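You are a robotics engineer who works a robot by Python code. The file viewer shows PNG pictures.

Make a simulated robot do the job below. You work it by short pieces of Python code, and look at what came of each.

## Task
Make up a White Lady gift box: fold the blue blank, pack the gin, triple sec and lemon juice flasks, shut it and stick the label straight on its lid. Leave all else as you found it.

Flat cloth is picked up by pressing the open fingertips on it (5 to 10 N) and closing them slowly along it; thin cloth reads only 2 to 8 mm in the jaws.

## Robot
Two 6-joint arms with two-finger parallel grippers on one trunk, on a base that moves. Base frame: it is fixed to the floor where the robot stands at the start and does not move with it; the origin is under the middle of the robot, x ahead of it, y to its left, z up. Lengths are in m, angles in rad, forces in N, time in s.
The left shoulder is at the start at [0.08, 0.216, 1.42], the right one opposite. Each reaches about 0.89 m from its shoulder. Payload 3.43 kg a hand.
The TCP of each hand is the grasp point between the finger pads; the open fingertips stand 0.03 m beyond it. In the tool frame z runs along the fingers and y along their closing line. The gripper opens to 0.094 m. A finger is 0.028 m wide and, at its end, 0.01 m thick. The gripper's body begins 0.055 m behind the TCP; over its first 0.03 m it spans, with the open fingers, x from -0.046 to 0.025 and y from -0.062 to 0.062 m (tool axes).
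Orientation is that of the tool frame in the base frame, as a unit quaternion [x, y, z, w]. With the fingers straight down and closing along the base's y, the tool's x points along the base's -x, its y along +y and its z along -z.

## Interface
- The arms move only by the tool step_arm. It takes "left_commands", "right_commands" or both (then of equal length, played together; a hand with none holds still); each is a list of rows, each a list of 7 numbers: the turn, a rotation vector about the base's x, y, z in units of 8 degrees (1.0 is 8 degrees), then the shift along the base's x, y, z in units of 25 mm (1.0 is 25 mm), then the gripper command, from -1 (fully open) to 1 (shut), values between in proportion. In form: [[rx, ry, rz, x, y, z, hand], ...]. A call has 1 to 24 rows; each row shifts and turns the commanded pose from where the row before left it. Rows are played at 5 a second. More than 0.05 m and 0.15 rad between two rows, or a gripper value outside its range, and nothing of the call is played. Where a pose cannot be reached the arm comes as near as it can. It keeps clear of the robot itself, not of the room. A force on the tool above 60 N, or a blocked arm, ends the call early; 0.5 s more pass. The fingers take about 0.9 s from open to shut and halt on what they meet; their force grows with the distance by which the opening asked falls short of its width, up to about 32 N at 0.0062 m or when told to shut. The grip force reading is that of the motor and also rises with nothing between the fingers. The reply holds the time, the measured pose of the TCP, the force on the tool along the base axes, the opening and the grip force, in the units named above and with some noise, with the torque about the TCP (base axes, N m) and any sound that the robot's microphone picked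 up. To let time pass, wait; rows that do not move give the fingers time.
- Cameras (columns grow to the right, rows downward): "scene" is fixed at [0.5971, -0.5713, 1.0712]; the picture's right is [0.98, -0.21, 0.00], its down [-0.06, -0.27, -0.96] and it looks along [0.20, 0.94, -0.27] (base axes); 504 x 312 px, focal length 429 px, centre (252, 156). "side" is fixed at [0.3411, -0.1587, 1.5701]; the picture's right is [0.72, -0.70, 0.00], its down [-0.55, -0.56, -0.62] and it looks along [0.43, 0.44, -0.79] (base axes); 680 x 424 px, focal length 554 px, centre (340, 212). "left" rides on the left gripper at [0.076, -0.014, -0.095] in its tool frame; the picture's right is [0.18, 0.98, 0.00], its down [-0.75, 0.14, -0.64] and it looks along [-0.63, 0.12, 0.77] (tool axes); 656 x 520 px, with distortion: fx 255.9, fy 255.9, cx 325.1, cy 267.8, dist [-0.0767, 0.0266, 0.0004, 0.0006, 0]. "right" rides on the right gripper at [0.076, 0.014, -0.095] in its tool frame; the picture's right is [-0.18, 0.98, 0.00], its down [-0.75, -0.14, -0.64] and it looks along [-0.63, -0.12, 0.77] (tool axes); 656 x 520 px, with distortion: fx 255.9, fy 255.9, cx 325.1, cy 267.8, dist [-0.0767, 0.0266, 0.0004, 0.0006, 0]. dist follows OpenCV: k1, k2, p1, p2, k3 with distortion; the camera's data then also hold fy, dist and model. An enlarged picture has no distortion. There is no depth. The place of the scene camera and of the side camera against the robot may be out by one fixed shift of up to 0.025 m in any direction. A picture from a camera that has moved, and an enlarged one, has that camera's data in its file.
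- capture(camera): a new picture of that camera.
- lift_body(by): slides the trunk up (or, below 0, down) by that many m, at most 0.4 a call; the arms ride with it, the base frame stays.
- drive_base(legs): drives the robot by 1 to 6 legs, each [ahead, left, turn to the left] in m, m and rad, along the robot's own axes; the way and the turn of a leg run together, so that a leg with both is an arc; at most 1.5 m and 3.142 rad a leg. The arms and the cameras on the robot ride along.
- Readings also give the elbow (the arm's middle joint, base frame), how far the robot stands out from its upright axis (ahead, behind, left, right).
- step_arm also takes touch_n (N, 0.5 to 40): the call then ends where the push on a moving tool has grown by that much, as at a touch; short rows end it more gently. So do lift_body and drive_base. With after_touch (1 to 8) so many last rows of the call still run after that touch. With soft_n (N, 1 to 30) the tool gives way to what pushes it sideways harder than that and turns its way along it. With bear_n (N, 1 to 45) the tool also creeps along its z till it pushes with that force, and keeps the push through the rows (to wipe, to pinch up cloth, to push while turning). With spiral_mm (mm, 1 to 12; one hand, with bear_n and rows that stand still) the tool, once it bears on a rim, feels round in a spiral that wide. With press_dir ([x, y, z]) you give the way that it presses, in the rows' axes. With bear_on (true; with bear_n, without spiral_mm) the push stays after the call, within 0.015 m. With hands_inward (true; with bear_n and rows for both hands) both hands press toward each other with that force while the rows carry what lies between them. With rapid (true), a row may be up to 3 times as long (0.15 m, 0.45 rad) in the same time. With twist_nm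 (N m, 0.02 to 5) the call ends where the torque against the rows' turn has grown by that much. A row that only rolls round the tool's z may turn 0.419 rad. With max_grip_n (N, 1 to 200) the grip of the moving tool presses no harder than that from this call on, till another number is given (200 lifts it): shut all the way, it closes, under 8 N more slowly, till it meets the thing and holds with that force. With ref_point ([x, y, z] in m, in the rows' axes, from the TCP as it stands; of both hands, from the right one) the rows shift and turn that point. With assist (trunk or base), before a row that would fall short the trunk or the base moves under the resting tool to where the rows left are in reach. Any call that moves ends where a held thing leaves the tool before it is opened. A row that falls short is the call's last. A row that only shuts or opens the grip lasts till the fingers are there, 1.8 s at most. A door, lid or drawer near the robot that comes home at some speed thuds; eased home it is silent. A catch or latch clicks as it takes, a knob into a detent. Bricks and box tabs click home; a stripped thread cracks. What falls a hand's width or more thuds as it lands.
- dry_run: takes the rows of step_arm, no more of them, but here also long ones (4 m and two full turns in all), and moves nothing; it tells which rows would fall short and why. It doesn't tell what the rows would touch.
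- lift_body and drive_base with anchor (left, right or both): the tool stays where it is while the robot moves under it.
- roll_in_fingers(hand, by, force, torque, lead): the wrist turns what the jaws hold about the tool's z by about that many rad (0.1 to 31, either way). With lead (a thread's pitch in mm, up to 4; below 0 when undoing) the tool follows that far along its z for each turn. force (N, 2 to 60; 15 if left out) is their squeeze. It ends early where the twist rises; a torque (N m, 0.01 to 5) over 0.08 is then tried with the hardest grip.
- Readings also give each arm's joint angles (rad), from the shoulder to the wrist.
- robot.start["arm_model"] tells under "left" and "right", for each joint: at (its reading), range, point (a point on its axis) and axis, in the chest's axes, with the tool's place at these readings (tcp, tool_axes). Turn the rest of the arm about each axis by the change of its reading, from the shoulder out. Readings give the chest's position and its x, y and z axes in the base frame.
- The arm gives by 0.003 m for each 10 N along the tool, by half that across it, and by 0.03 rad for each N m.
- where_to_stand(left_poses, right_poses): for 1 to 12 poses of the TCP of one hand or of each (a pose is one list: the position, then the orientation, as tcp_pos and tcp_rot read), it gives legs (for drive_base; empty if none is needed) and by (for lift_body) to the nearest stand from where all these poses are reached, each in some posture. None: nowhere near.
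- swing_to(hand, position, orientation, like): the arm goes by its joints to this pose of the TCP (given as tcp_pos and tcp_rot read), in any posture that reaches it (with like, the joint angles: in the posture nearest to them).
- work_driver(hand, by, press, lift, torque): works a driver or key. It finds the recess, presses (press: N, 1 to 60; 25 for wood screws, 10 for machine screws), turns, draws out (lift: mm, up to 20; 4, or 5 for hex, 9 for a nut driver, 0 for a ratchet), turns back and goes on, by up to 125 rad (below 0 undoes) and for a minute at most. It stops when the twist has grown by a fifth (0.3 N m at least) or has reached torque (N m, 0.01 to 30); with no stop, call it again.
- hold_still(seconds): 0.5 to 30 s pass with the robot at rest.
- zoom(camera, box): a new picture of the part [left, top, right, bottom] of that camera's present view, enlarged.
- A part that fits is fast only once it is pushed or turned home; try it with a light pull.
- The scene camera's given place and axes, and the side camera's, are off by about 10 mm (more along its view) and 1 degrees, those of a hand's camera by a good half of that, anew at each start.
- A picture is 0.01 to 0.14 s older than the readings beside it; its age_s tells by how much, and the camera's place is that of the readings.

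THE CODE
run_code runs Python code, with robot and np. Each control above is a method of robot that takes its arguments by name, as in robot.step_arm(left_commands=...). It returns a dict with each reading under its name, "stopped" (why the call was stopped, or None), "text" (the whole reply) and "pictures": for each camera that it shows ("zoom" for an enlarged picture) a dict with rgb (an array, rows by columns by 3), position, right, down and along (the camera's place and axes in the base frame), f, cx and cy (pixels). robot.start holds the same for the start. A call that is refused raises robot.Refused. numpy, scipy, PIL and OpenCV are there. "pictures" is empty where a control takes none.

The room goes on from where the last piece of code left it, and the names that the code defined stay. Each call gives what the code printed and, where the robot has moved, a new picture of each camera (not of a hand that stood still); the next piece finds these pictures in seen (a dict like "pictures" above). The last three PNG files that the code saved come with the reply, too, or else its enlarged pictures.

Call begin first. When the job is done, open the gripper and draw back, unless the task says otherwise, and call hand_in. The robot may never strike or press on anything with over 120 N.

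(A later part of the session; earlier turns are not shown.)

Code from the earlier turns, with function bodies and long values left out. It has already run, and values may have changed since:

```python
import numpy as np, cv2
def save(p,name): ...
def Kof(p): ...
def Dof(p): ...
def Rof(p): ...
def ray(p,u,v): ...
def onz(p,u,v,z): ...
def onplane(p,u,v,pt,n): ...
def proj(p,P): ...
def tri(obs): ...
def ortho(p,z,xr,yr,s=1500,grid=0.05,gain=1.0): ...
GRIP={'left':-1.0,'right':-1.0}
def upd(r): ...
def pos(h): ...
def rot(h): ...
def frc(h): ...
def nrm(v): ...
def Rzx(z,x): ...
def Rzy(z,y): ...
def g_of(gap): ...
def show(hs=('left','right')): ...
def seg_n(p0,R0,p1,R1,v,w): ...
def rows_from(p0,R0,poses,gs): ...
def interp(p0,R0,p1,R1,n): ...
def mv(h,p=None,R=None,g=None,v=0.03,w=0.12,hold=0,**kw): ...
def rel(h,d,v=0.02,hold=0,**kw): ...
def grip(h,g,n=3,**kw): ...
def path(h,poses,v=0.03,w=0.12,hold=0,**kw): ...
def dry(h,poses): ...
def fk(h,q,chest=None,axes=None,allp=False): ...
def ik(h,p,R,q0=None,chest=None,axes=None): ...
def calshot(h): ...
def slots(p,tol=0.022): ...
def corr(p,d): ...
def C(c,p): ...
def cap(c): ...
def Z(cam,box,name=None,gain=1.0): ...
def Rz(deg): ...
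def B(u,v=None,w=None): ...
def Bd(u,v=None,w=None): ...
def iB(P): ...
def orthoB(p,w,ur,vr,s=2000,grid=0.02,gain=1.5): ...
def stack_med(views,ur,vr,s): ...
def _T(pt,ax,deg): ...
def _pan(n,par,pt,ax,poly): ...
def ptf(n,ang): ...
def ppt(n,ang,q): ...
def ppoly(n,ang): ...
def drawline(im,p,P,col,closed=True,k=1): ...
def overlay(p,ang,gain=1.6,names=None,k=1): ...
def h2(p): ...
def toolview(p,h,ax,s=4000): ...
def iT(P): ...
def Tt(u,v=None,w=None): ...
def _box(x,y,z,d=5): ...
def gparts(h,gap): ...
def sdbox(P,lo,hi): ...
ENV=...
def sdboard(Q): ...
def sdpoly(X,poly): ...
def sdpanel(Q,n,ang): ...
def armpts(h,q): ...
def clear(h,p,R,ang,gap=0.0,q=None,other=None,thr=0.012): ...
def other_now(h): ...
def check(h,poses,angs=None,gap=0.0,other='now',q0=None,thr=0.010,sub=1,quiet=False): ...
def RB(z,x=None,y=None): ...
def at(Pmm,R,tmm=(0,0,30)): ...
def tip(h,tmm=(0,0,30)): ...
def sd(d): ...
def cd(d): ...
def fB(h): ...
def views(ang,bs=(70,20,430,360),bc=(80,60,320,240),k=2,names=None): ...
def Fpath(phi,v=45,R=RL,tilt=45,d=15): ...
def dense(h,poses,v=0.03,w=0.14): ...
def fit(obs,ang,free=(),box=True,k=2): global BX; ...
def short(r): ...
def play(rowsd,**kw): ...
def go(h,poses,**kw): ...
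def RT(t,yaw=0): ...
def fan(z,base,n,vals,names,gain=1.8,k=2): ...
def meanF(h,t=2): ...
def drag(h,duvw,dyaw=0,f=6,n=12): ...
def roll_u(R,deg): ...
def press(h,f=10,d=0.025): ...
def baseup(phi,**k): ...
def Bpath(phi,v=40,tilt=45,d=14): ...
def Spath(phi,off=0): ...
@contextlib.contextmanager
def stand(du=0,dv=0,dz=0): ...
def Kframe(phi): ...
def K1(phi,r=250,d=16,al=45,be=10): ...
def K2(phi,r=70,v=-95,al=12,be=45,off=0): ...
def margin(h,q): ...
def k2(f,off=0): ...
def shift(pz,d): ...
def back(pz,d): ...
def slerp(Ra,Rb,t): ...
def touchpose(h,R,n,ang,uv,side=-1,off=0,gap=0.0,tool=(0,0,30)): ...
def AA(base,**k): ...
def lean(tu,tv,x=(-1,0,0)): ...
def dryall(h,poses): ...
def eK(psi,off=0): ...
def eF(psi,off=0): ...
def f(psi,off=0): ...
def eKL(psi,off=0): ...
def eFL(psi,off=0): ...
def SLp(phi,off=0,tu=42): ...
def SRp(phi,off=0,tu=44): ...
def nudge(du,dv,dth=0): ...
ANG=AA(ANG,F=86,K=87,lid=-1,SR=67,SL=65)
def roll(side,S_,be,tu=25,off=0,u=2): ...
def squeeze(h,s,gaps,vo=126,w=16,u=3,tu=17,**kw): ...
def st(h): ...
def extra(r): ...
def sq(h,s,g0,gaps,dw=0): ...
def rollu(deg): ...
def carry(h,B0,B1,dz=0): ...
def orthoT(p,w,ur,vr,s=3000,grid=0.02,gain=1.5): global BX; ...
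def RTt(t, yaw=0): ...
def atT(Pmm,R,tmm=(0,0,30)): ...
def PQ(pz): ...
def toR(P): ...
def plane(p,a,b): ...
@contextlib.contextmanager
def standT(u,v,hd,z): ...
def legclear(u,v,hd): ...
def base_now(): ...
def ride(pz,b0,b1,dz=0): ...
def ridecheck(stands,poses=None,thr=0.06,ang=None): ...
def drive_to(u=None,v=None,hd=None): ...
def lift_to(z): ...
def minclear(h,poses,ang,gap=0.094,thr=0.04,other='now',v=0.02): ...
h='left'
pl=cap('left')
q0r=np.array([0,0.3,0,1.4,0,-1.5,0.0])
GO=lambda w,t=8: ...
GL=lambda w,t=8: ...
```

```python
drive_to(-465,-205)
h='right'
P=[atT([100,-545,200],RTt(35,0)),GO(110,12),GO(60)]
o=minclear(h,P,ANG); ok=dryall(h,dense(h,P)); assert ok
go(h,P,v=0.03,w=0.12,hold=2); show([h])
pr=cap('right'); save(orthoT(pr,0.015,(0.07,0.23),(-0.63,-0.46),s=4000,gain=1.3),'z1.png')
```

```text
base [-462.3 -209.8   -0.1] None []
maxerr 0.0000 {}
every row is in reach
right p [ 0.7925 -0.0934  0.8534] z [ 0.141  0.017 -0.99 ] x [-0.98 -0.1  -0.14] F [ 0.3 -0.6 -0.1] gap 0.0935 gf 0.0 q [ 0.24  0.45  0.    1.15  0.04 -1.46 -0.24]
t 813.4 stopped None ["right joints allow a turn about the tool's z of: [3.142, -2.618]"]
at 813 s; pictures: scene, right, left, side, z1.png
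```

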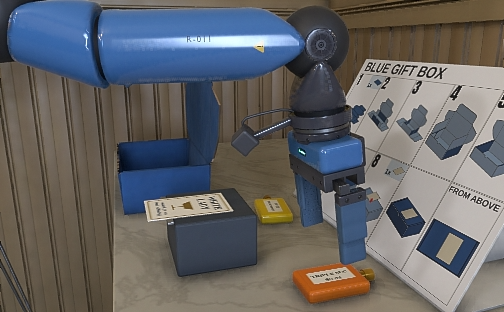

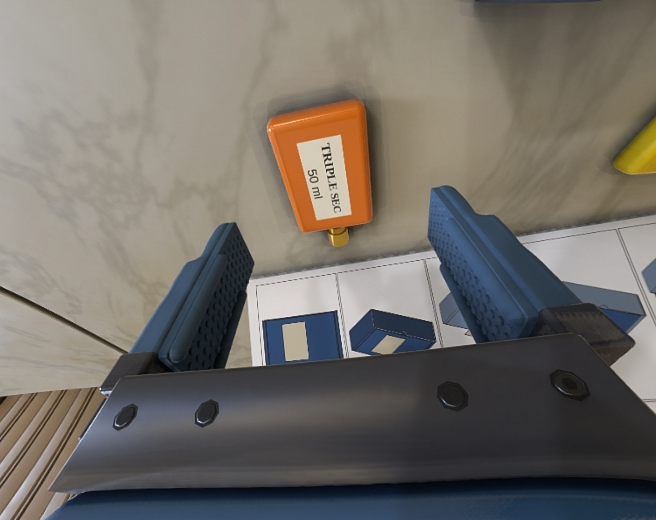

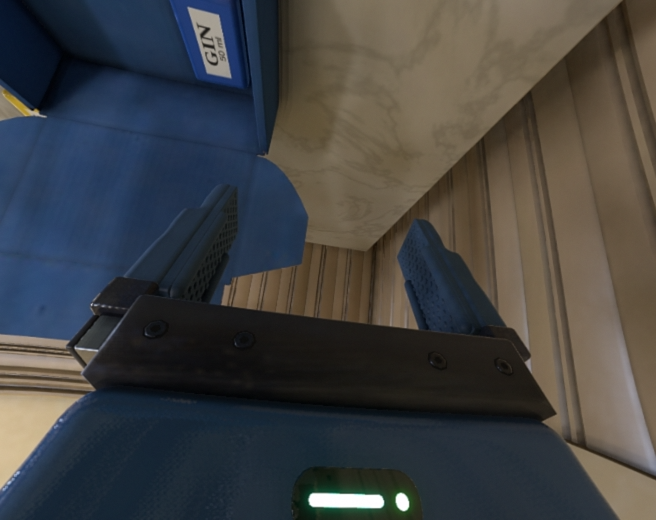

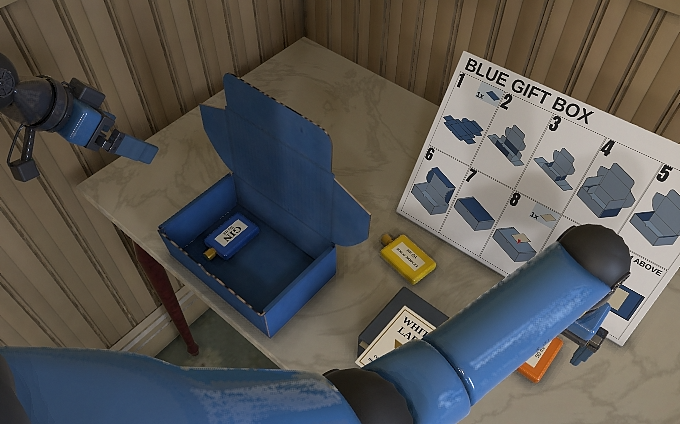

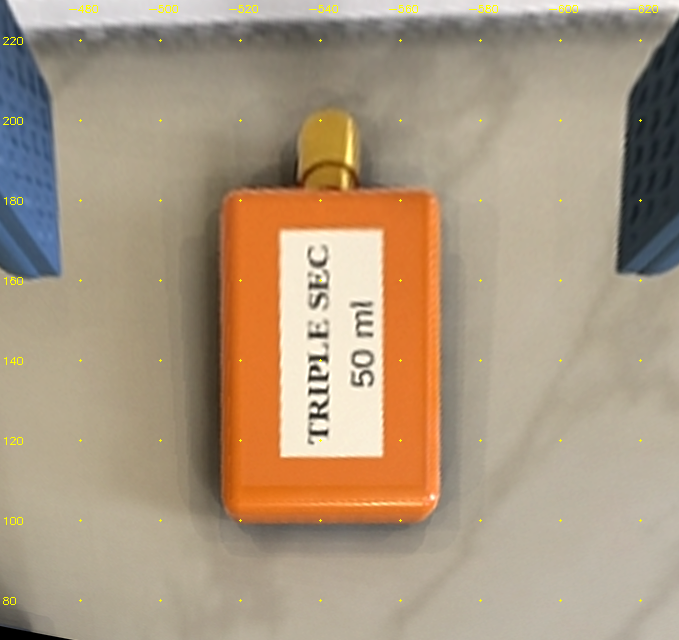

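```python
GRIP[h]=g_of(0.08); Rg=RTt(8,0)
go(h,[atT([146,-543,25],Rg)],v=0.012,hold=2)
r=mv(h,*atT([146,-543,1.5],Rg),v=0.004,hold=1,touch_n=4); print(iT(pos(h)+rot(h).apply([0,0,0.03]))*1000,r['stopped'])
grip(h,1,6,max_grip_n=22); show([h])
rel(h,[0,0,0.03],v=0.008); ENV.pop('orange')
P=[atT([146,-543,135],RTt(10)),atT([10,-450,135],RTt(15)),at([0,-120,130],RT(12)),at([0,-62,115],RT(8))]
o=minclear(h,P,ANG,gap=0.055); ok=dryall(h,dense(h,P)); assert ok
go(h,P,v=0.025,w=0.1,hold=2); st(h)
pr=cap('right'); save(overlay(pr,ANG,k=2,gain=2,names=['base','SR','SL','F','K']),'l.png')
```

```text
[ 147.1181 -542.3059    2.2956] None
right p [ 0.797  -0.0944  0.7949] z [ 0.137  0.017 -0.99 ] x [-0.99 -0.1  -0.14] F [-0.1  0.9  0.4] gap 0.0553 gf 21.1 q [ 0.24  0.51  0.    0.86  0.04 -1.23 -0.25]
t 819.2 stopped None ["right joints allow a turn about the tool's z of: [3.142, -2.618]"]
maxerr 0.0000 {'fing:TR': (36, 29), 'fing:IR': (38, 29)}
every row is in reach
gap 0.0553 gf 21.3 [  0.2 -62.3 113.8] [ 1.   0.4 -0.5] other [0.5 0.1 0.2] []
at 827 s; pictures: scene, right, side, l.png
```

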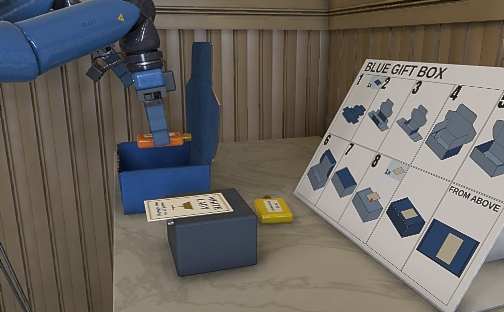

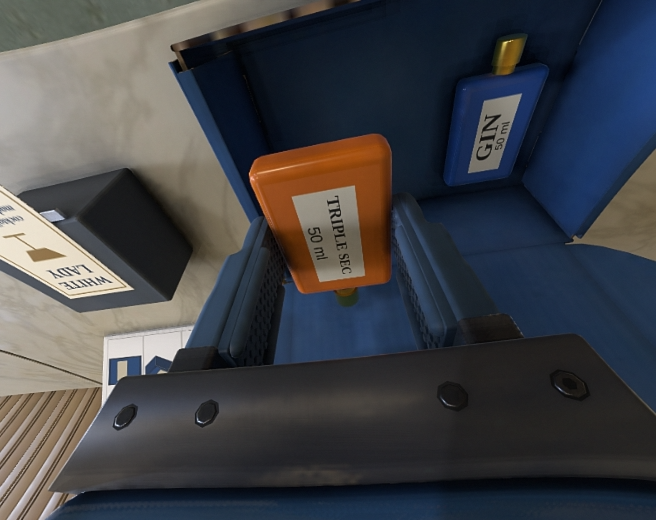

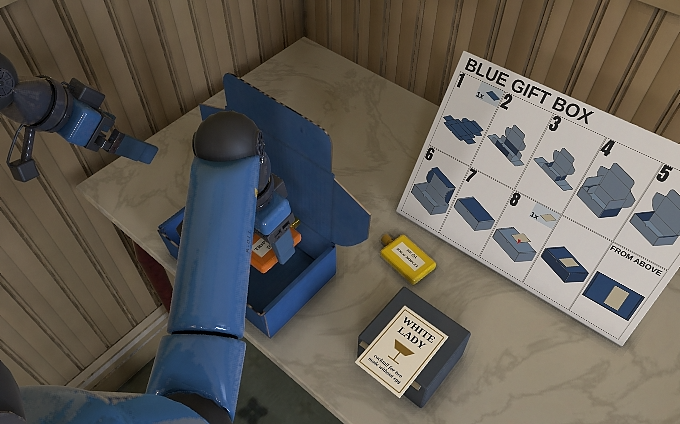

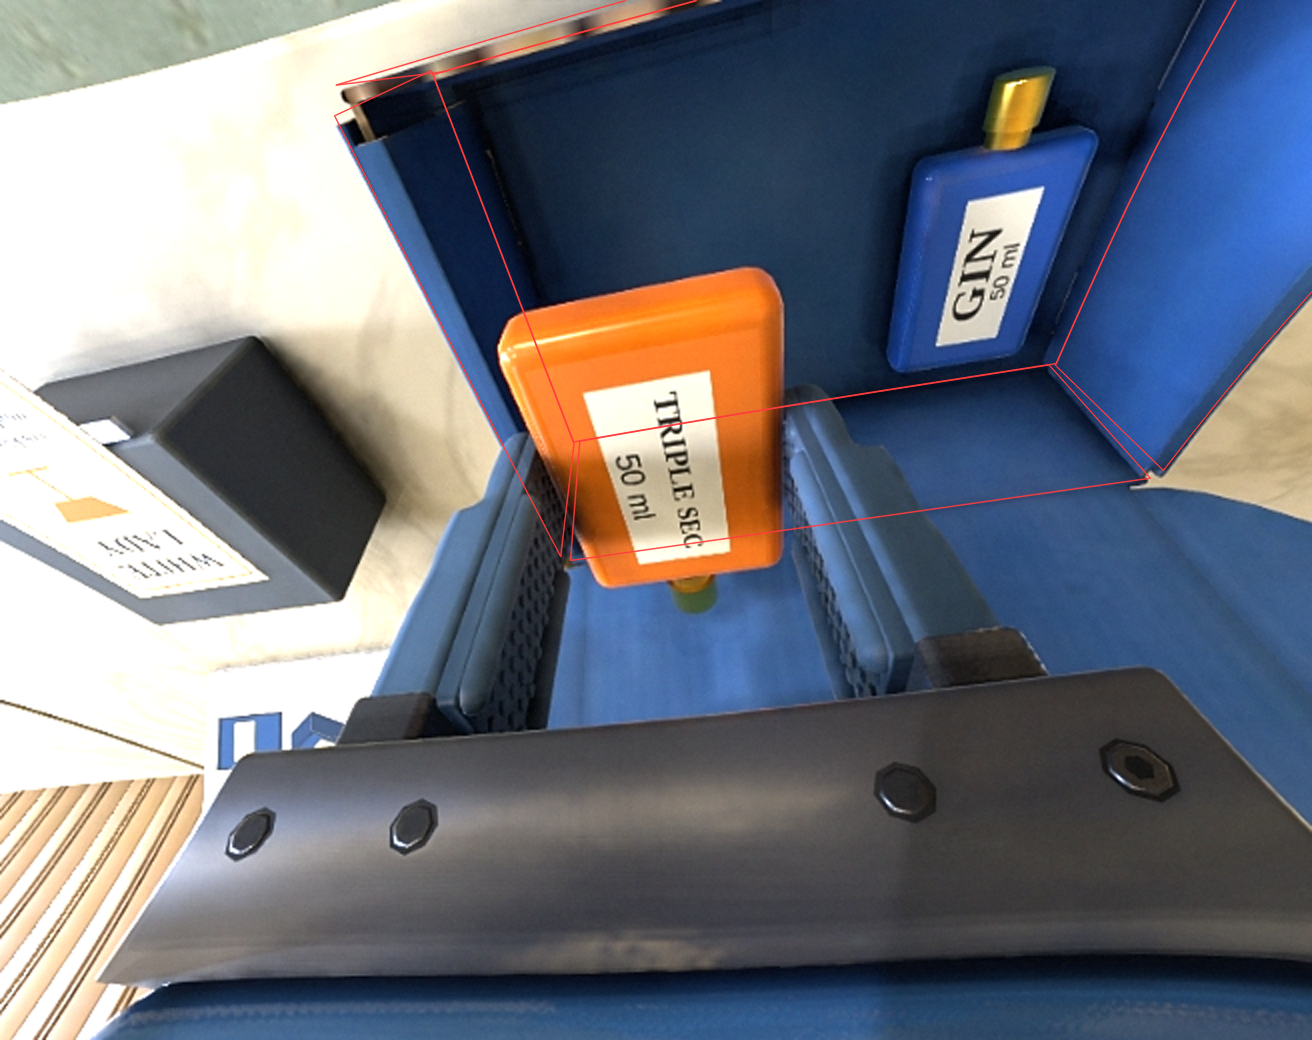

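```python
nudge(1,1.5)
go(h,[at([4,-61,18],RT(8))],v=0.012,hold=2); st(h)
r=rel(h,[0,0,-0.018],v=0.0015,touch_n=2.5); st(h)
grip(h,g_of(0.063),5); st(h)
go(h,[at([4,-61,40],RT(8))],v=0.01,max_grip_n=200)
GRIP[h]=g_of(0.03)
go(h,[at([6,0,40],RT(8))],v=0.012,hold=2)
r=mv(h,*at([6,0,6],RT(8)),v=0.004,hold=1,touch_n=4); st(h)
for g in (0.044,0.052,0.060,0.066,0.072):
    grip(h,g_of(g),2)
st(h)
grip(h,g_of(0.06),3)
go(h,[at([6,0,110],RT(10))],v=0.015,hold=1)
pr=cap('right'); save(orthoB(pr,0.018,(-0.09,0.09),(-0.13,0.13),s=4000,gain=2),'z1.png')
```

```text
gap 0.0553 gf 20.8 [  3.  -61.   19.4] [-0.  -0.4 -1.2] other [ 0.3 -0.7 -1.1] []
STOP: stopped in row 11 (right hand): the force on the tool changed by as much as was asked; the commanded pose now lies on the row's line, as far along as 
gap 0.0553 gf 21.2 [  2.8 -63.    6.1] [-0.9 -0.1 -0.7] other [ 0.2 -0.1  0.3] ["stopped in row 11 (right hand): the force on the tool changed by as much as was asked; the commanded pose now lies on the row's line, as far along as the tool got"]
gap 0.063 gf 0.0 [  2.7 -60.2   6.1] [-0.2 -0.2  0.6] other [ 0.5 -0.3  0.1] []
gap 0.03 gf 0.1 [6.8 1.3 6.7] [ 0.6 -0.3 -0.3] other [-0.6  0.2 -0.3] []
gap 0.0723 gf 0.0 [5.8 0.  5.2] [ 0.2 -0.1 -0.1] other [-0.2 -1.8 -0.3] []
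at 848 s; pictures: scene, right, side, z1.png
```

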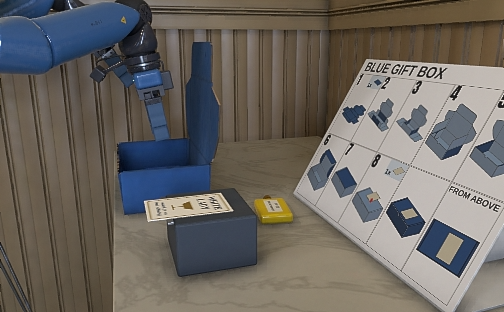

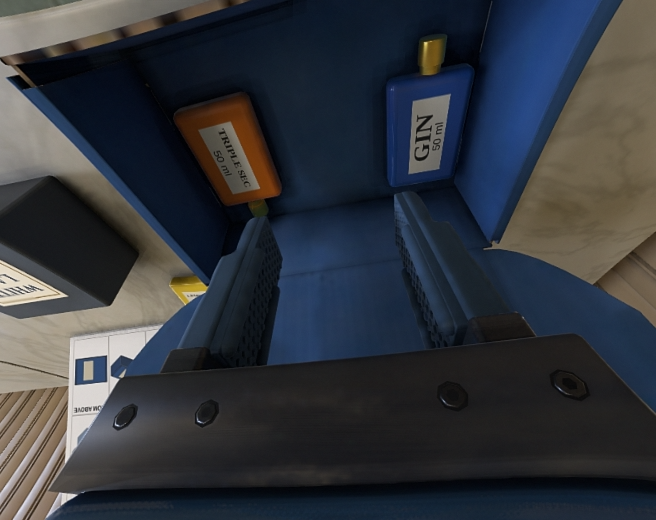

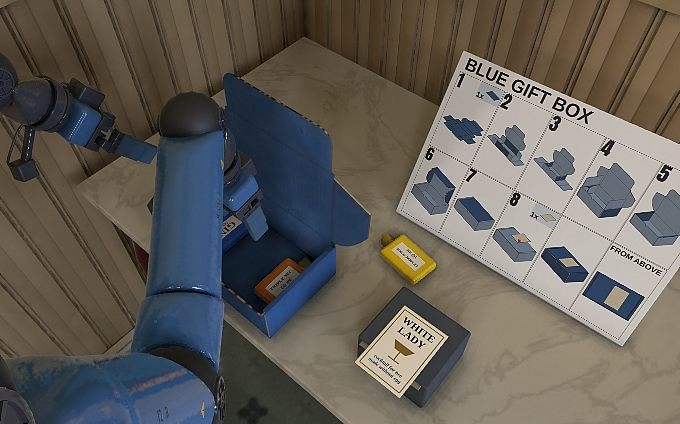

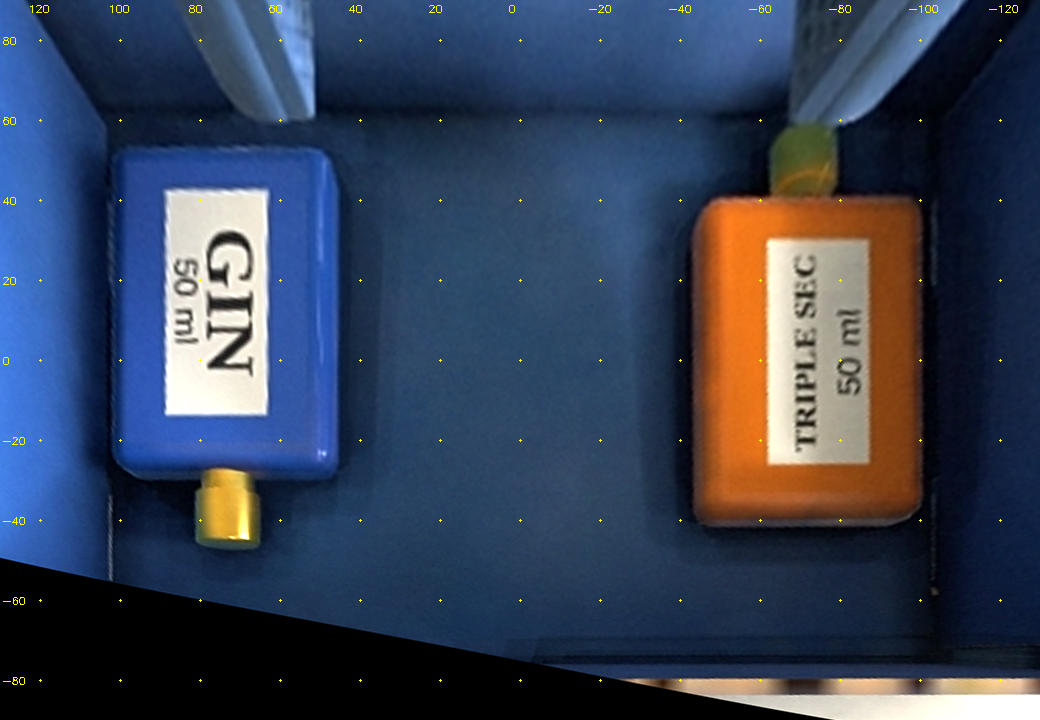

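```python
GRIP[h]=g_of(0.078)
P=[atT([-30,-250,125],RTt(10,20)),atT([-20,-370,125],RTt(8,81)),atT([150,-370,120],RTt(8,81)),atT([155.5,-310,90],RTt(8,81)),GL(55)]
o=minclear(h,P,ANG,gap=0.078); ok=dryall(h,dense(h,P)); assert ok
assert min(v[0] for v in o.values())>15
go(h,P,v=0.03,w=0.12,hold=2); show([h])
pr=cap('right'); save(orthoT(pr,0.015,(0.08,0.24),(-0.39,-0.22),s=4000,gain=1.3),'z1.png')
```

```text
maxerr 0.0000 {'fing:SR': (39, 3), 'fing:TR': (35, 2), 'fing:IR': (37, 2), 'fing:disp': (30, 30), 'fing:wR': (37, 33), 'body:wR': (37, 33), 'fing:lemon': (33, 33)}
every row is in reach
right p [0.7861 0.1453 0.8467] z [ 0.009  0.139 -0.99 ] x [-0.06 -0.99 -0.14] F [ 0.4 -0.5 -0.3] gap 0.078 gf 0.0 q [-0.17  0.58  0.    0.91  0.14 -1.44 -1.26]
t 853.9 stopped None ["right joints allow a turn about the tool's z of: [4.189, -1.745]"]
at 854 s; pictures: scene, right, side, z1.png
```

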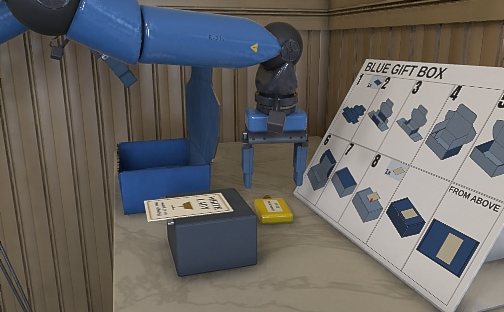

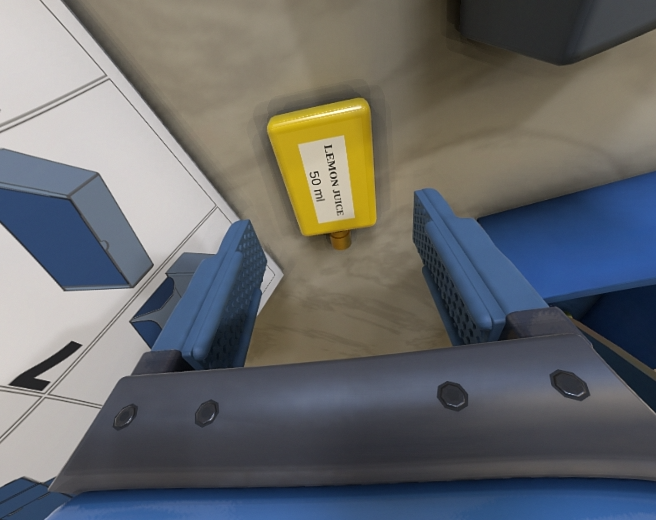

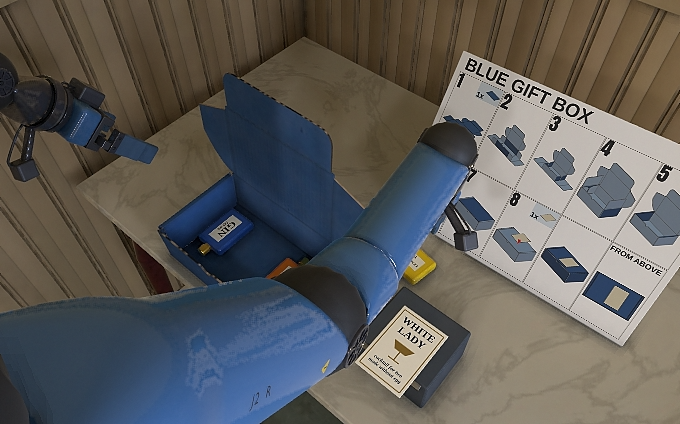

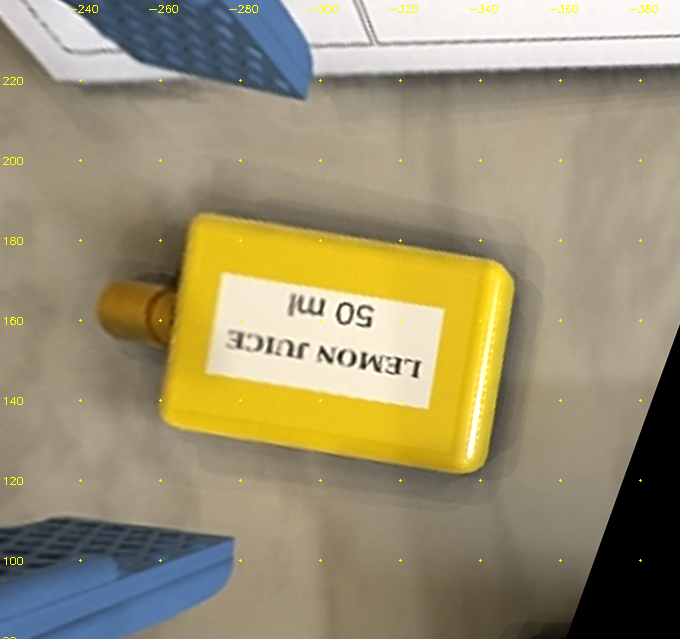

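```python
GRIP[h]=g_of(0.072); Rg=RTt(8,81)
go(h,[atT([154.5,-300,25],Rg)],v=0.01,hold=2)
r=mv(h,*atT([154.5,-300,1.5],Rg),v=0.004,hold=1,touch_n=4); print(iT(pos(h)+rot(h).apply([0,0,0.03]))*1000,r['stopped'])
assert not r['stopped']
grip(h,1,6,max_grip_n=22); show([h])
rel(h,[0,0,0.03],v=0.008); ENV.pop('lemon')
P=[atT([155,-312,125],Rg),atT([150,-385,130],Rg),atT([-25,-385,130],Rg),atT([-35,-250,125],RTt(10,15)),at([4,0,115],RT(8))]
o=minclear(h,P,ANG,gap=0.055); ok=dryall(h,dense(h,P)); assert ok
go(h,P,v=0.025,w=0.1,hold=2); st(h)
```

```text
[ 152.7967 -299.5675    1.0998] None
right p [0.7832 0.1442 0.7935] z [ 0.008  0.142 -0.99 ] x [-0.05 -0.99 -0.14] F [-1.2 -0.3  0.1] gap 0.0551 gf 21.0 q [-0.17  0.67  0.    0.57  0.14 -1.19 -1.3 ]
t 859.1 stopped None ["right joints allow a turn about the tool's z of: [4.189, -1.571]"]
maxerr 0.0000 {'fing:disp': (40, 0), 'body:wR': (35, 0), 'fing:TR': (38, 33)}
every row is in reach
gap 0.0551 gf 21.3 [  4.7  -0.5 114.5] [-0.6 -0.7 -0.2] other [ 0.   0.3 -0.5] []
at 868 s; pictures: scene, right, side
```

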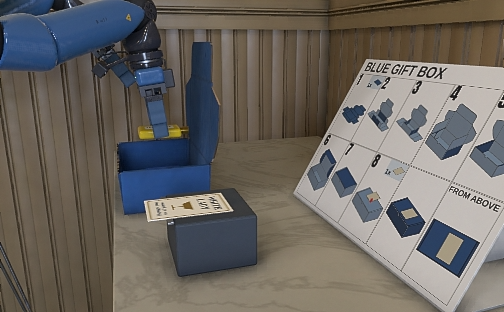

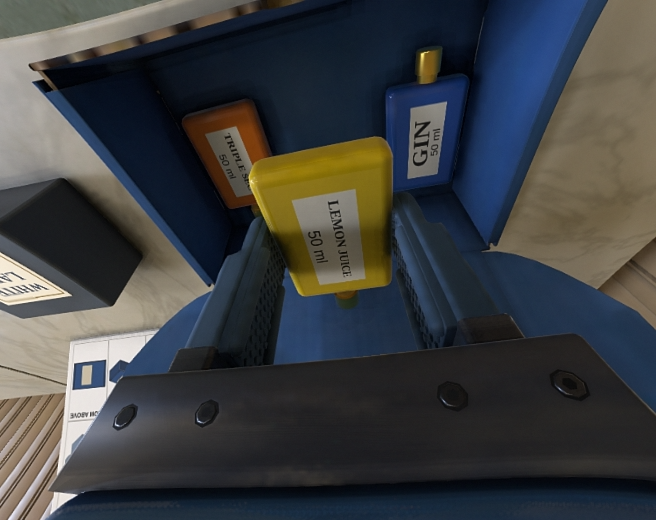

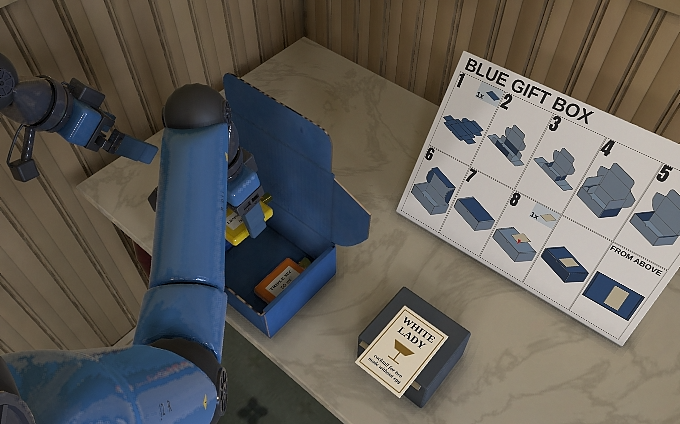

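```python
go(h,[at([4,0,30],RT(8))],v=0.012,hold=2); st(h)
r=mv(h,*at([4,0,0],RT(8)),v=0.002,touch_n=2.5); st(h)
assert tip(h)[2]<8
grip(h,g_of(0.063),5); st(h)
go(h,[at([4,0,110],RT(9))],v=0.012,hold=1,max_grip_n=200)
pr=cap('right'); save(orthoB(pr,0.018,(-0.09,0.09),(-0.13,0.13),s=4000,gain=2),'z1.png')
```

```text
gap 0.0551 gf 20.5 [ 4.5  1.4 30.1] [-0.7 -0.1 -0.4] other [0.5 0.1 0.6] []
STOP: stopped in row 16 (right hand): the force on the tool changed by as much as was asked; the commanded pose now lies on the row's line, as far along as 
gap 0.0551 gf 21.0 [ 4.2 -1.   3.5] [ 0.1 -0.5  1. ] other [ 0.2 -0.5 -1.3] ["stopped in row 16 (right hand): the force on the tool changed by as much as was asked; the commanded pose now lies on the row's line, as far along as the tool got"]
gap 0.0631 gf 0.1 [ 3.7 -0.7  3.6] [0.1 0.2 0.3] other [-0.  -0.5  0.1] []
at 878 s; pictures: scene, right, side, z1.png
```

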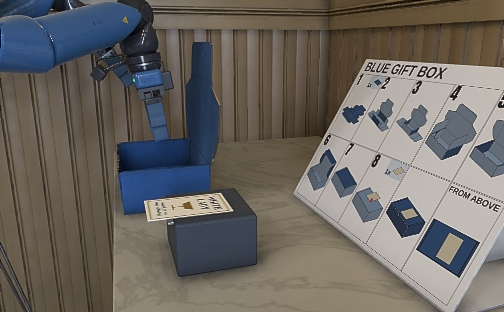

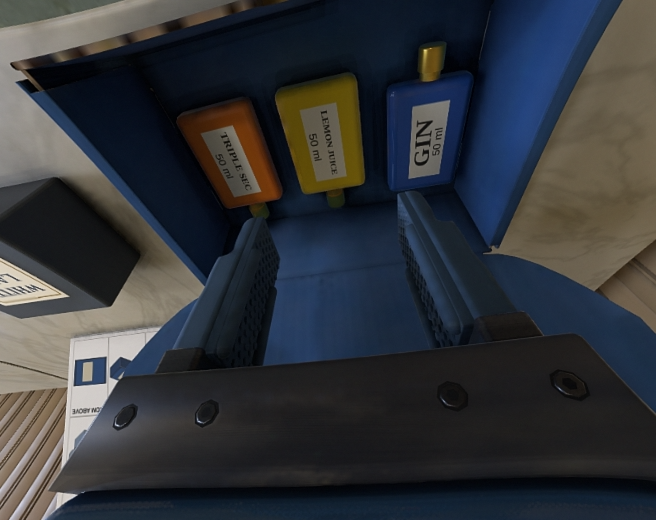

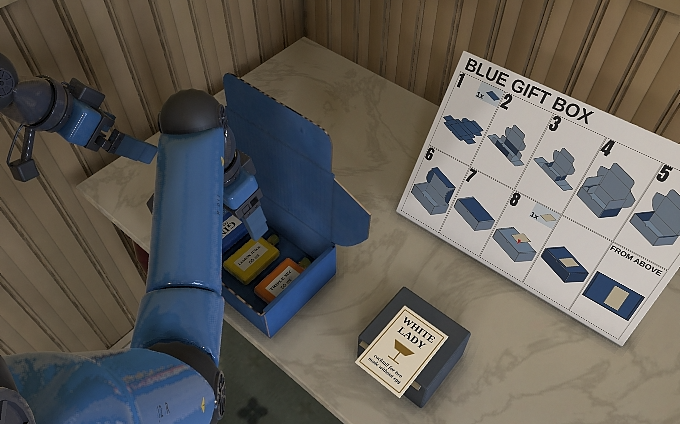

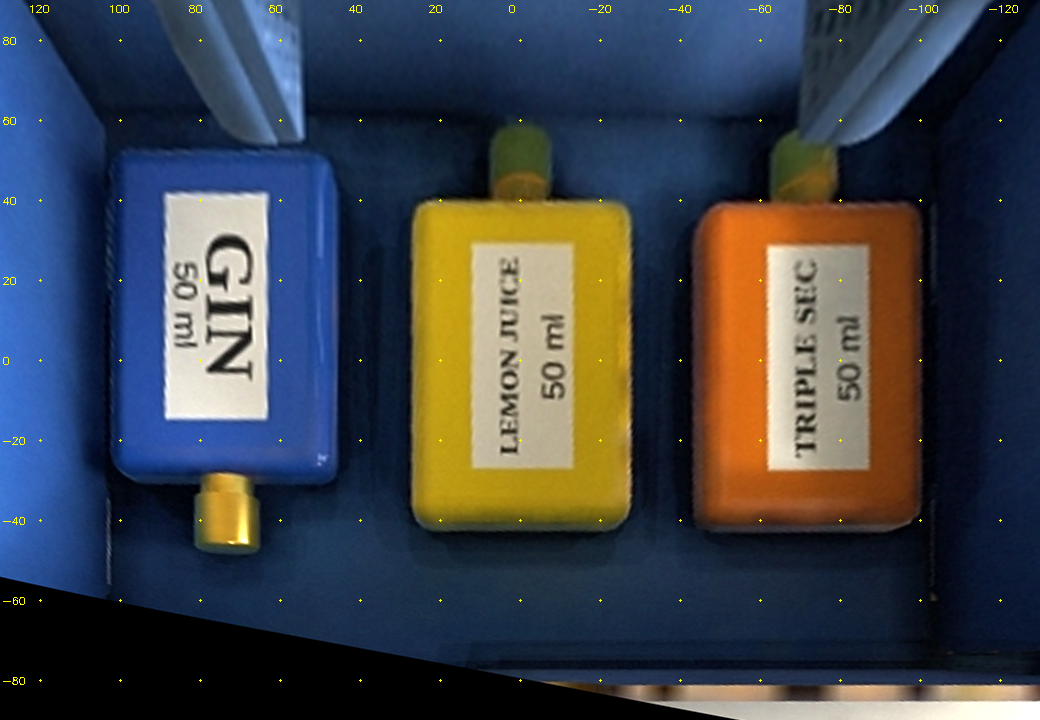

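```python
P=[atT([-60,-250,150],RTt(20,0)),atT([-70,-450,170],RTt(30,0))]
ok=dryall(h,dense(h,P)); assert ok
go(h,P,v=0.03)
z=Z('side',(400,150,570,300),'z1.png',gain=1.2)
z=Z('side',(520,220,680,340),'z2.png',gain=1.2)
zA=Z('side',(570,250,660,340),'z3.png',gain=1.2)
```

```text
every row is in reach
at 881 s; pictures: scene, right, side, z1.png, z2.png, z3.png
```

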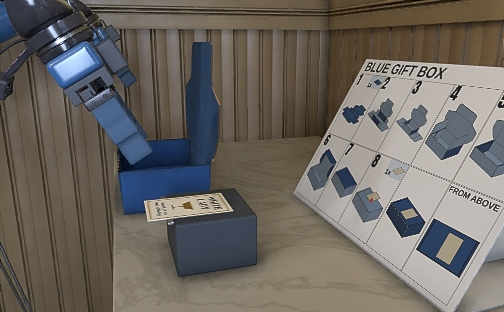

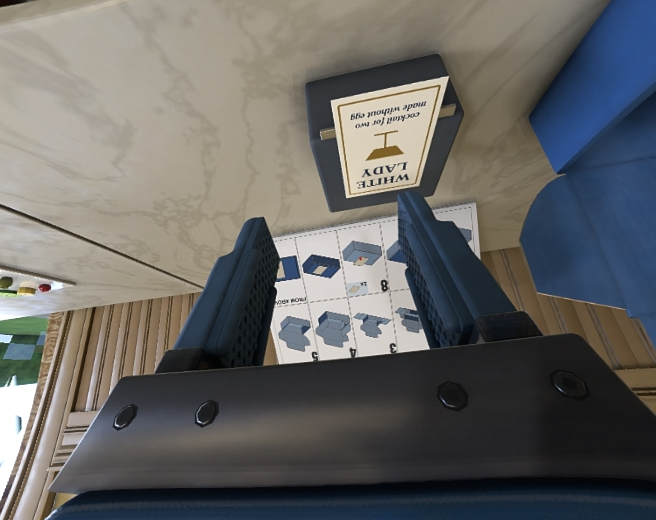

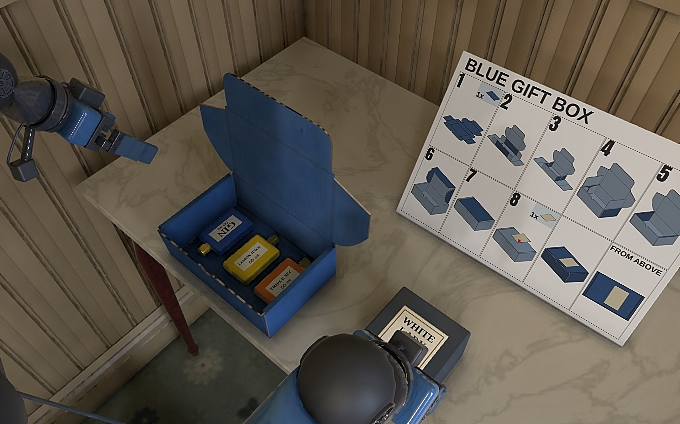

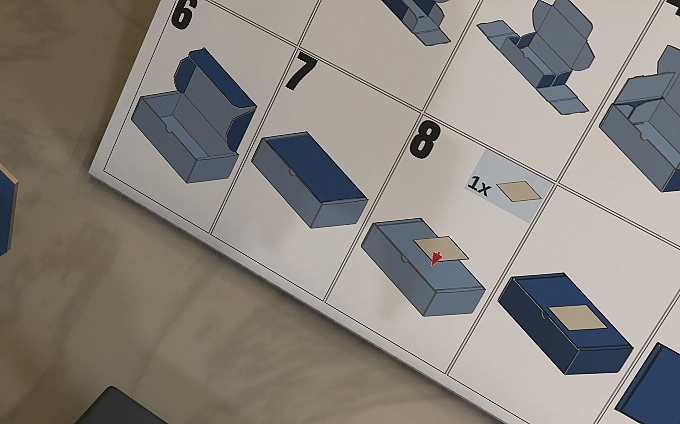

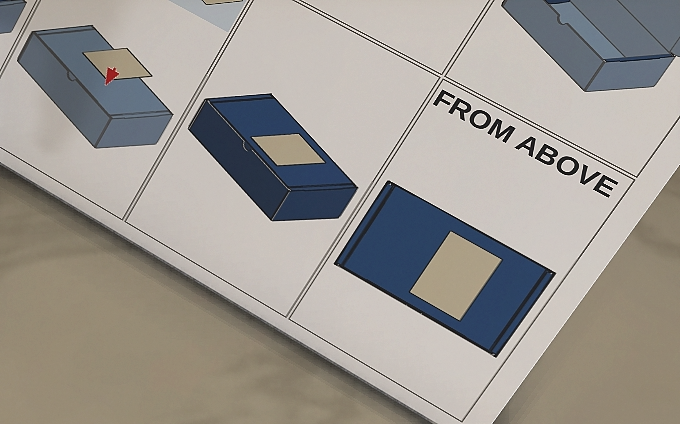

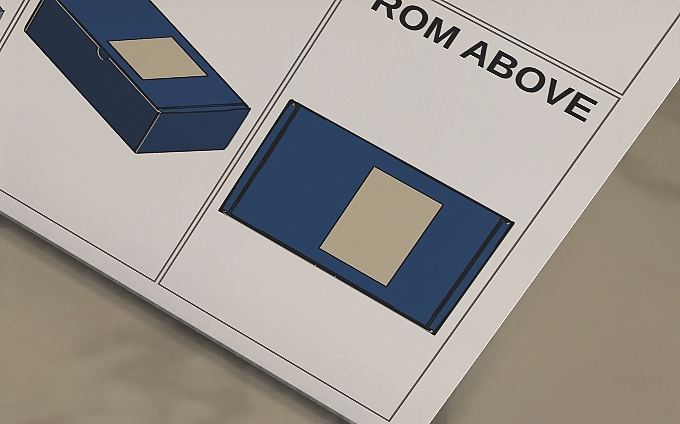

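```python
zA=Z('side',(578,262,650,328)); 
print(zA['rgb'].shape)
# initial corners from the previous zoom, carried over through rays
zprev=Z('side',(570,250,660,340))
cs=[(292,99),(515,223),(435,335),(218,210)]
def carrypx(p1,px,p2):
    o,d=ray(p1,*px); return proj(p2,o+d)[0]
src=np.array([carrypx(zprev,c,zA) for c in cs],np.float32)
s=4; W,Hh=250,160; m=15
dst=np.array([[m,m],[m+W,m],[m+W,m+Hh],[m,m+Hh]],np.float32)*s
Hm=cv2.getPerspectiveTransform(src,dst)
im=cv2.warpPerspective(zA['rgb'],Hm,((W+2*m)*s,(Hh+2*m)*s),flags=cv2.INTER_CUBIC)
im=np.clip(im*1.6,0,255).astype(np.uint8)
g=im[...,0].astype(float); mask=(g>150)&(im[...,2]<g-15)
mask[:(m+5)*s]=0; mask[(m+Hh-5)*s:]=0; mask[:,:(m+5)*s]=0; mask[:,(m+W-5)*s:]=0
ys,xs=np.nonzero(mask); print('label v',-(np.percentile(xs,[0.3,99.7])/s-m-W/2),'u',-(np.percentile(ys,[0.3,99.7])/s-m-Hh/2),'centre v,u',-(xs.mean()/s-m-W/2),-(ys.mean()/s-m-Hh/2))
save(im,'z1.png')
a,b=views(ANG,bs=(100,20,460,360))
```

```text
(424, 680, 3)
label v [ 18.5 -57. ] u [ 57. -58.] centre v,u -19.257273315877853 -0.421912798474537
at 881 s; pictures: z1.png, o0.png, o1.png
```

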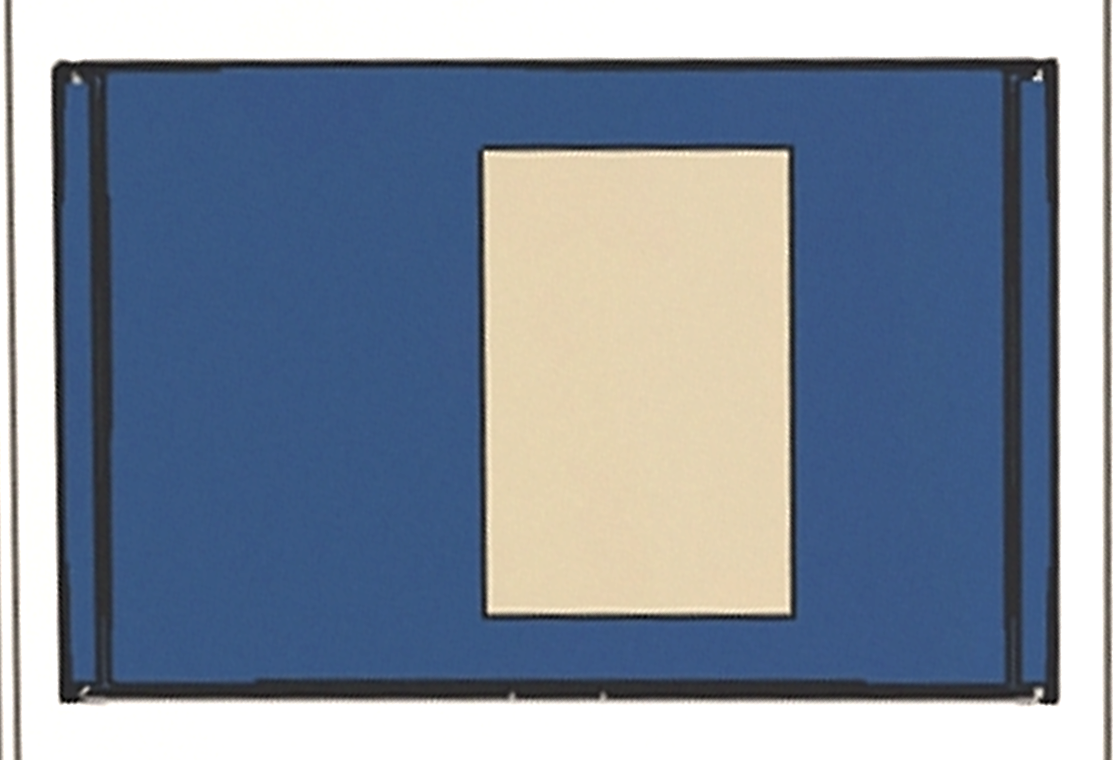

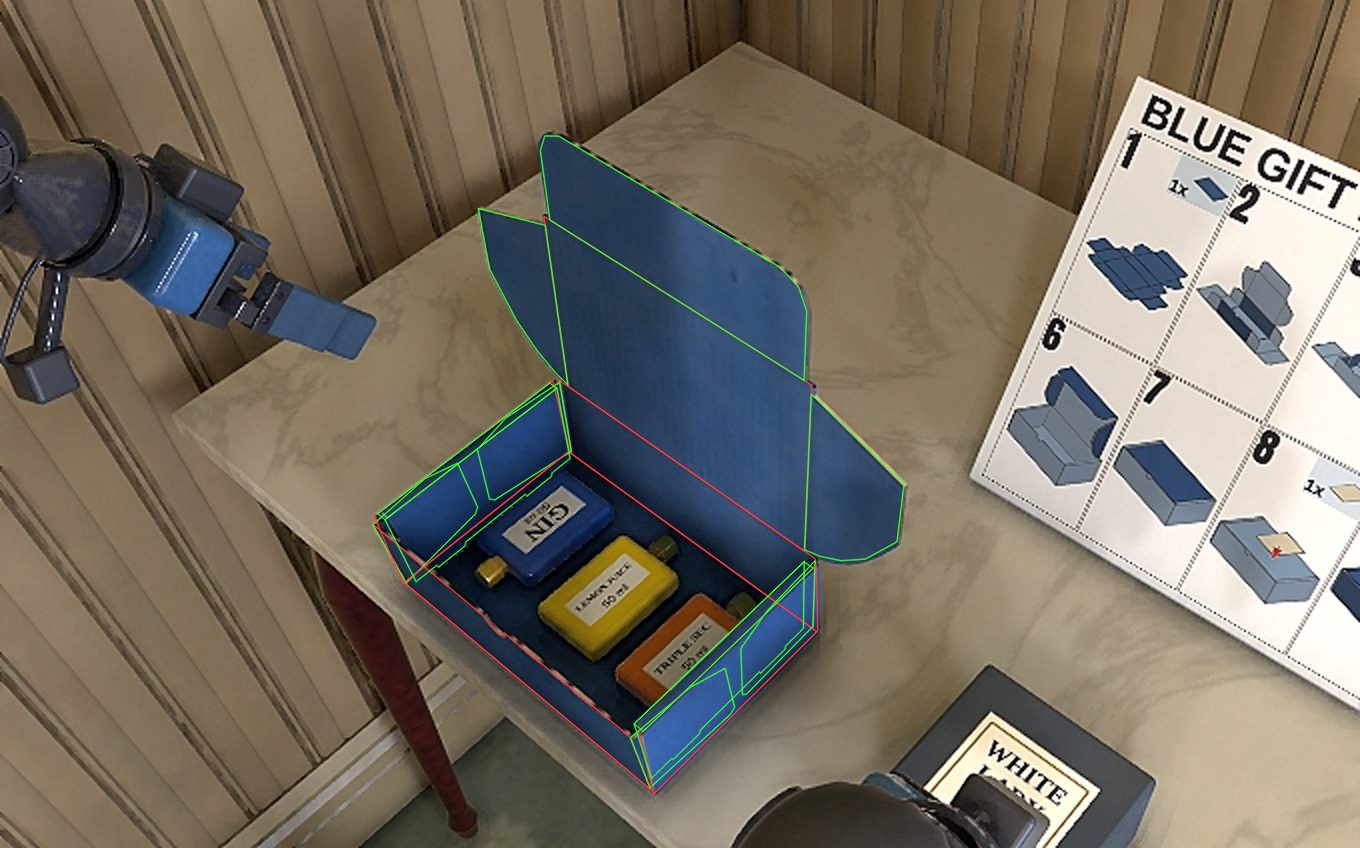

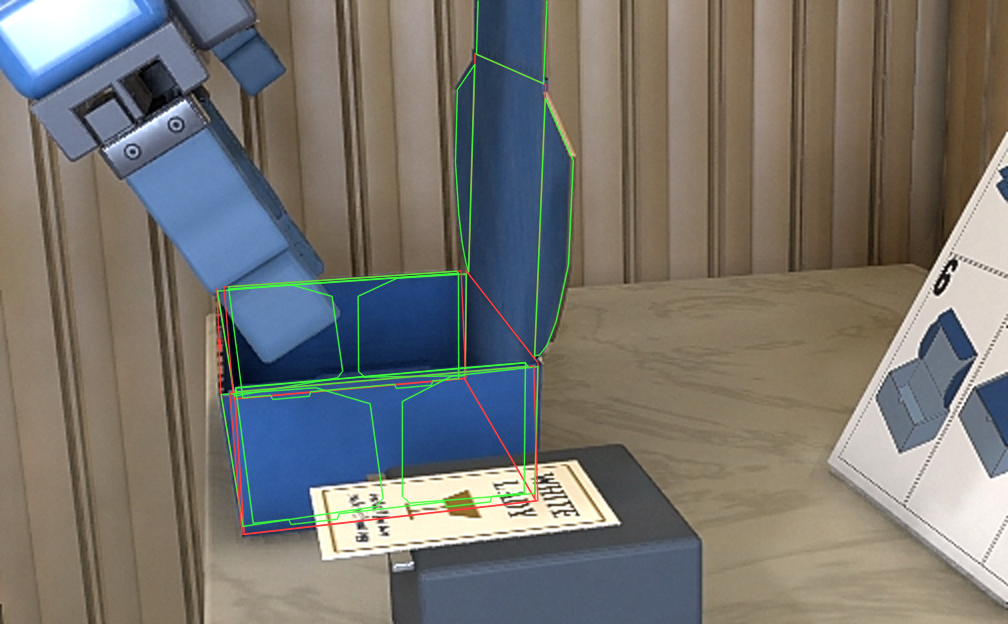

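```python
def wingpose(side,th,t=35,uv=(247,149),ang=None,backoff=0):
    s=1 if side=='L' else -1; A=AA(ang or ANG,**{'w'+side:th}); M=ptf('w'+side,A)
    zl=np.array([-cd(t),-s*sd(t),0]); xl=np.array([-sd(t),s*cd(t),0])
    R=RB(M[:3,:3]@zl,M[:3,:3]@xl)
    c=M[:3,:3]@np.array([uv[0],s*uv[1],-1.5])/1000+M[:3,3]
    return (B(c)-R.apply([0,0,0.03+backoff/1000]),R),A
def holdpose(side,u=-40,w=45,t=22): return at([u,(1 if side=='L' else -1)*119,w],RT(t))
qL0=np.array([-0.3,0.0,0,1.8,0,-1.5,0.2]); qR0=np.array([0.2,0.0,0,1.8,0,-1.5,-0.2])
for s in ((-470,-100,0,1.45),(-500,-100,0,1.45)):
  for t in (30,42):
    with standT(*s):
        print('==',s,t)
        hp=holdpose('L'); qh,e=ik('left',*hp,qL0); print('hold',qh.round(2),e)
        W=[wingpose('R',0,t,backoff=60)]+[wingpose('R',th,t) for th in (0,45,90,118)]+[wingpose('R',90,t,backoff=60)]
        check('right',[p for p,a in W],[a for p,a in W],gap=0.004,other=('left',hp[0],hp[1],0.014,qh),q0=qR0,thr=0.02)
```

```text
== (-470, -100, 0, 1.45) 30
hold [-0.38 -0.25  0.    1.73 -0.15 -1.13  0.42] 3.2452142023464867e-13
0 B [  94. -194.  247.] err 0.000 [ 0.17  0.38  1.49  0.55 -1.98 -1.52] {}
1 B [  91. -164.  195.] err 0.000 [ 0.11  0.34  1.39  0.53 -1.82 -1.55] {'fing:wR': 0}
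2 B [  52. -149.  198.] err 0.000 [ 0.02  0.03  1.83  0.37 -1.55 -0.74] {'fing:wR': 0}
3 B [  35. -111.  199.] err 0.000 [-0.32 -0.05  1.93 -0.14 -1.44  0.31] {'fing:wR': 0}
4 B [ 41. -85. 199.] err 0.000 [-0.49  0.07  1.79 -0.4  -1.61  0.91] {'fing:lid': 19, 'fing:wR': 0}
5 B [   9. -111.  253.] err 0.000 [-0.35 -0.08  2.13 -0.15 -1.62  0.31] {}
== (-470, -100, 0, 1.45) 42
hold [-0.38 -0.25  0.    1.73 -0.15 -1.13  0.42] 3.2452142023464867e-13
0 B [  94. -209.  236.] err 0.000 [ 0.27  0.39  1.36  0.74 -1.94 -1.6 ] {}
1 B [  91. -169.  192.] err 0.000 [ 0.19  0.36  1.28  0.73 -1.8  -1.62] {'fing:wR': 0}
2 B [  48. -153.  195.] err 0.000 [ 0.1  -0.06  1.84  0.55 -1.37 -0.87] {'fing:wR': 0}
3 B [  30. -111.  196.] err 0.000 [-0.36 -0.17  1.96 -0.24 -1.17  0.39] {'fing:wR': 0}
4 B [ 36. -83. 196.] err 0.000 [-0.59  0.    1.78 -0.6  -1.47  1.03] {'fing:wR': 0}
5 B [  -7. -111.  243.] err 0.000 [-0.41 -0.24  2.18 -0.26 -1.32  0.4 ] {}
== (-500, -100, 0, 1.45) 30
hold [-0.34 -0.17  0.    1.67 -0.14 -1.14  0.38] 6.253925668393828e-15
0 B [  94. -194.  247.] err 0.000 [ 0.16  0.47  1.36  0.54 -1.93 -1.54] {}
1 B [  91. -164.  195.] err 0.000 [ 0.1   0.44  1.25  0.53 -1.78 -1.57] {'fing:wR': 0}
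2 B [  52. -149.  198.] err 0.000 [ 0.02  0.11  1.73  0.37 -1.53 -0.74] {'fing:wR': 0}
3 B [  35. -111.  199.] err 0.000 [-0.29  0.03  1.84 -0.13 -1.43  0.28] {'fing:wR': 0}
4 B [ 41. -85. 199.] err 0.000 [-0.46  0.14  1.7  -0.39 -1.58  0.88] {'fing:lid': 19, 'fing:wR': 0}
5 B [   9. -111.  253.] err 0.000 [-0.32 -0.    2.05 -0.14 -1.61  0.28] {}
== (-500, -100, 0, 1.45) 42
hold [-0.34 -0.17  0.    1.67 -0.14 -1.14  0.38] 6.253925668393828e-15
0 B [  94. -209.  236.] err 0.000 [ 0.25  0.48  1.22  0.73 -1.89 -1.63] {}
1 B [  91. -169.  192.] err 0.000 [ 0.18  0.45  1.13  0.72 -1.75 -1.65] {'fing:wR': 0}
2 B [  48. -153.  195.] err 0.000 [ 0.09  0.02  1.75  0.55 -1.36 -0.86] {'fing:wR': 0}
3 B [  30. -111.  196.] err 0.000 [-0.33 -0.09  1.89 -0.22 -1.17  0.35] {'fing:wR': 0}
4 B [ 36. -83. 196.] err 0.000 [-0.54  0.07  1.7  -0.58 -1.44  1.  ] {'fing:wR': 0}
5 B [  -7. -111.  243.] err 0.000 [-0.37 -0.16  2.11 -0.23 -1.32  0.36] {}
at 881 s; pictures: none, as the robot has not moved
```

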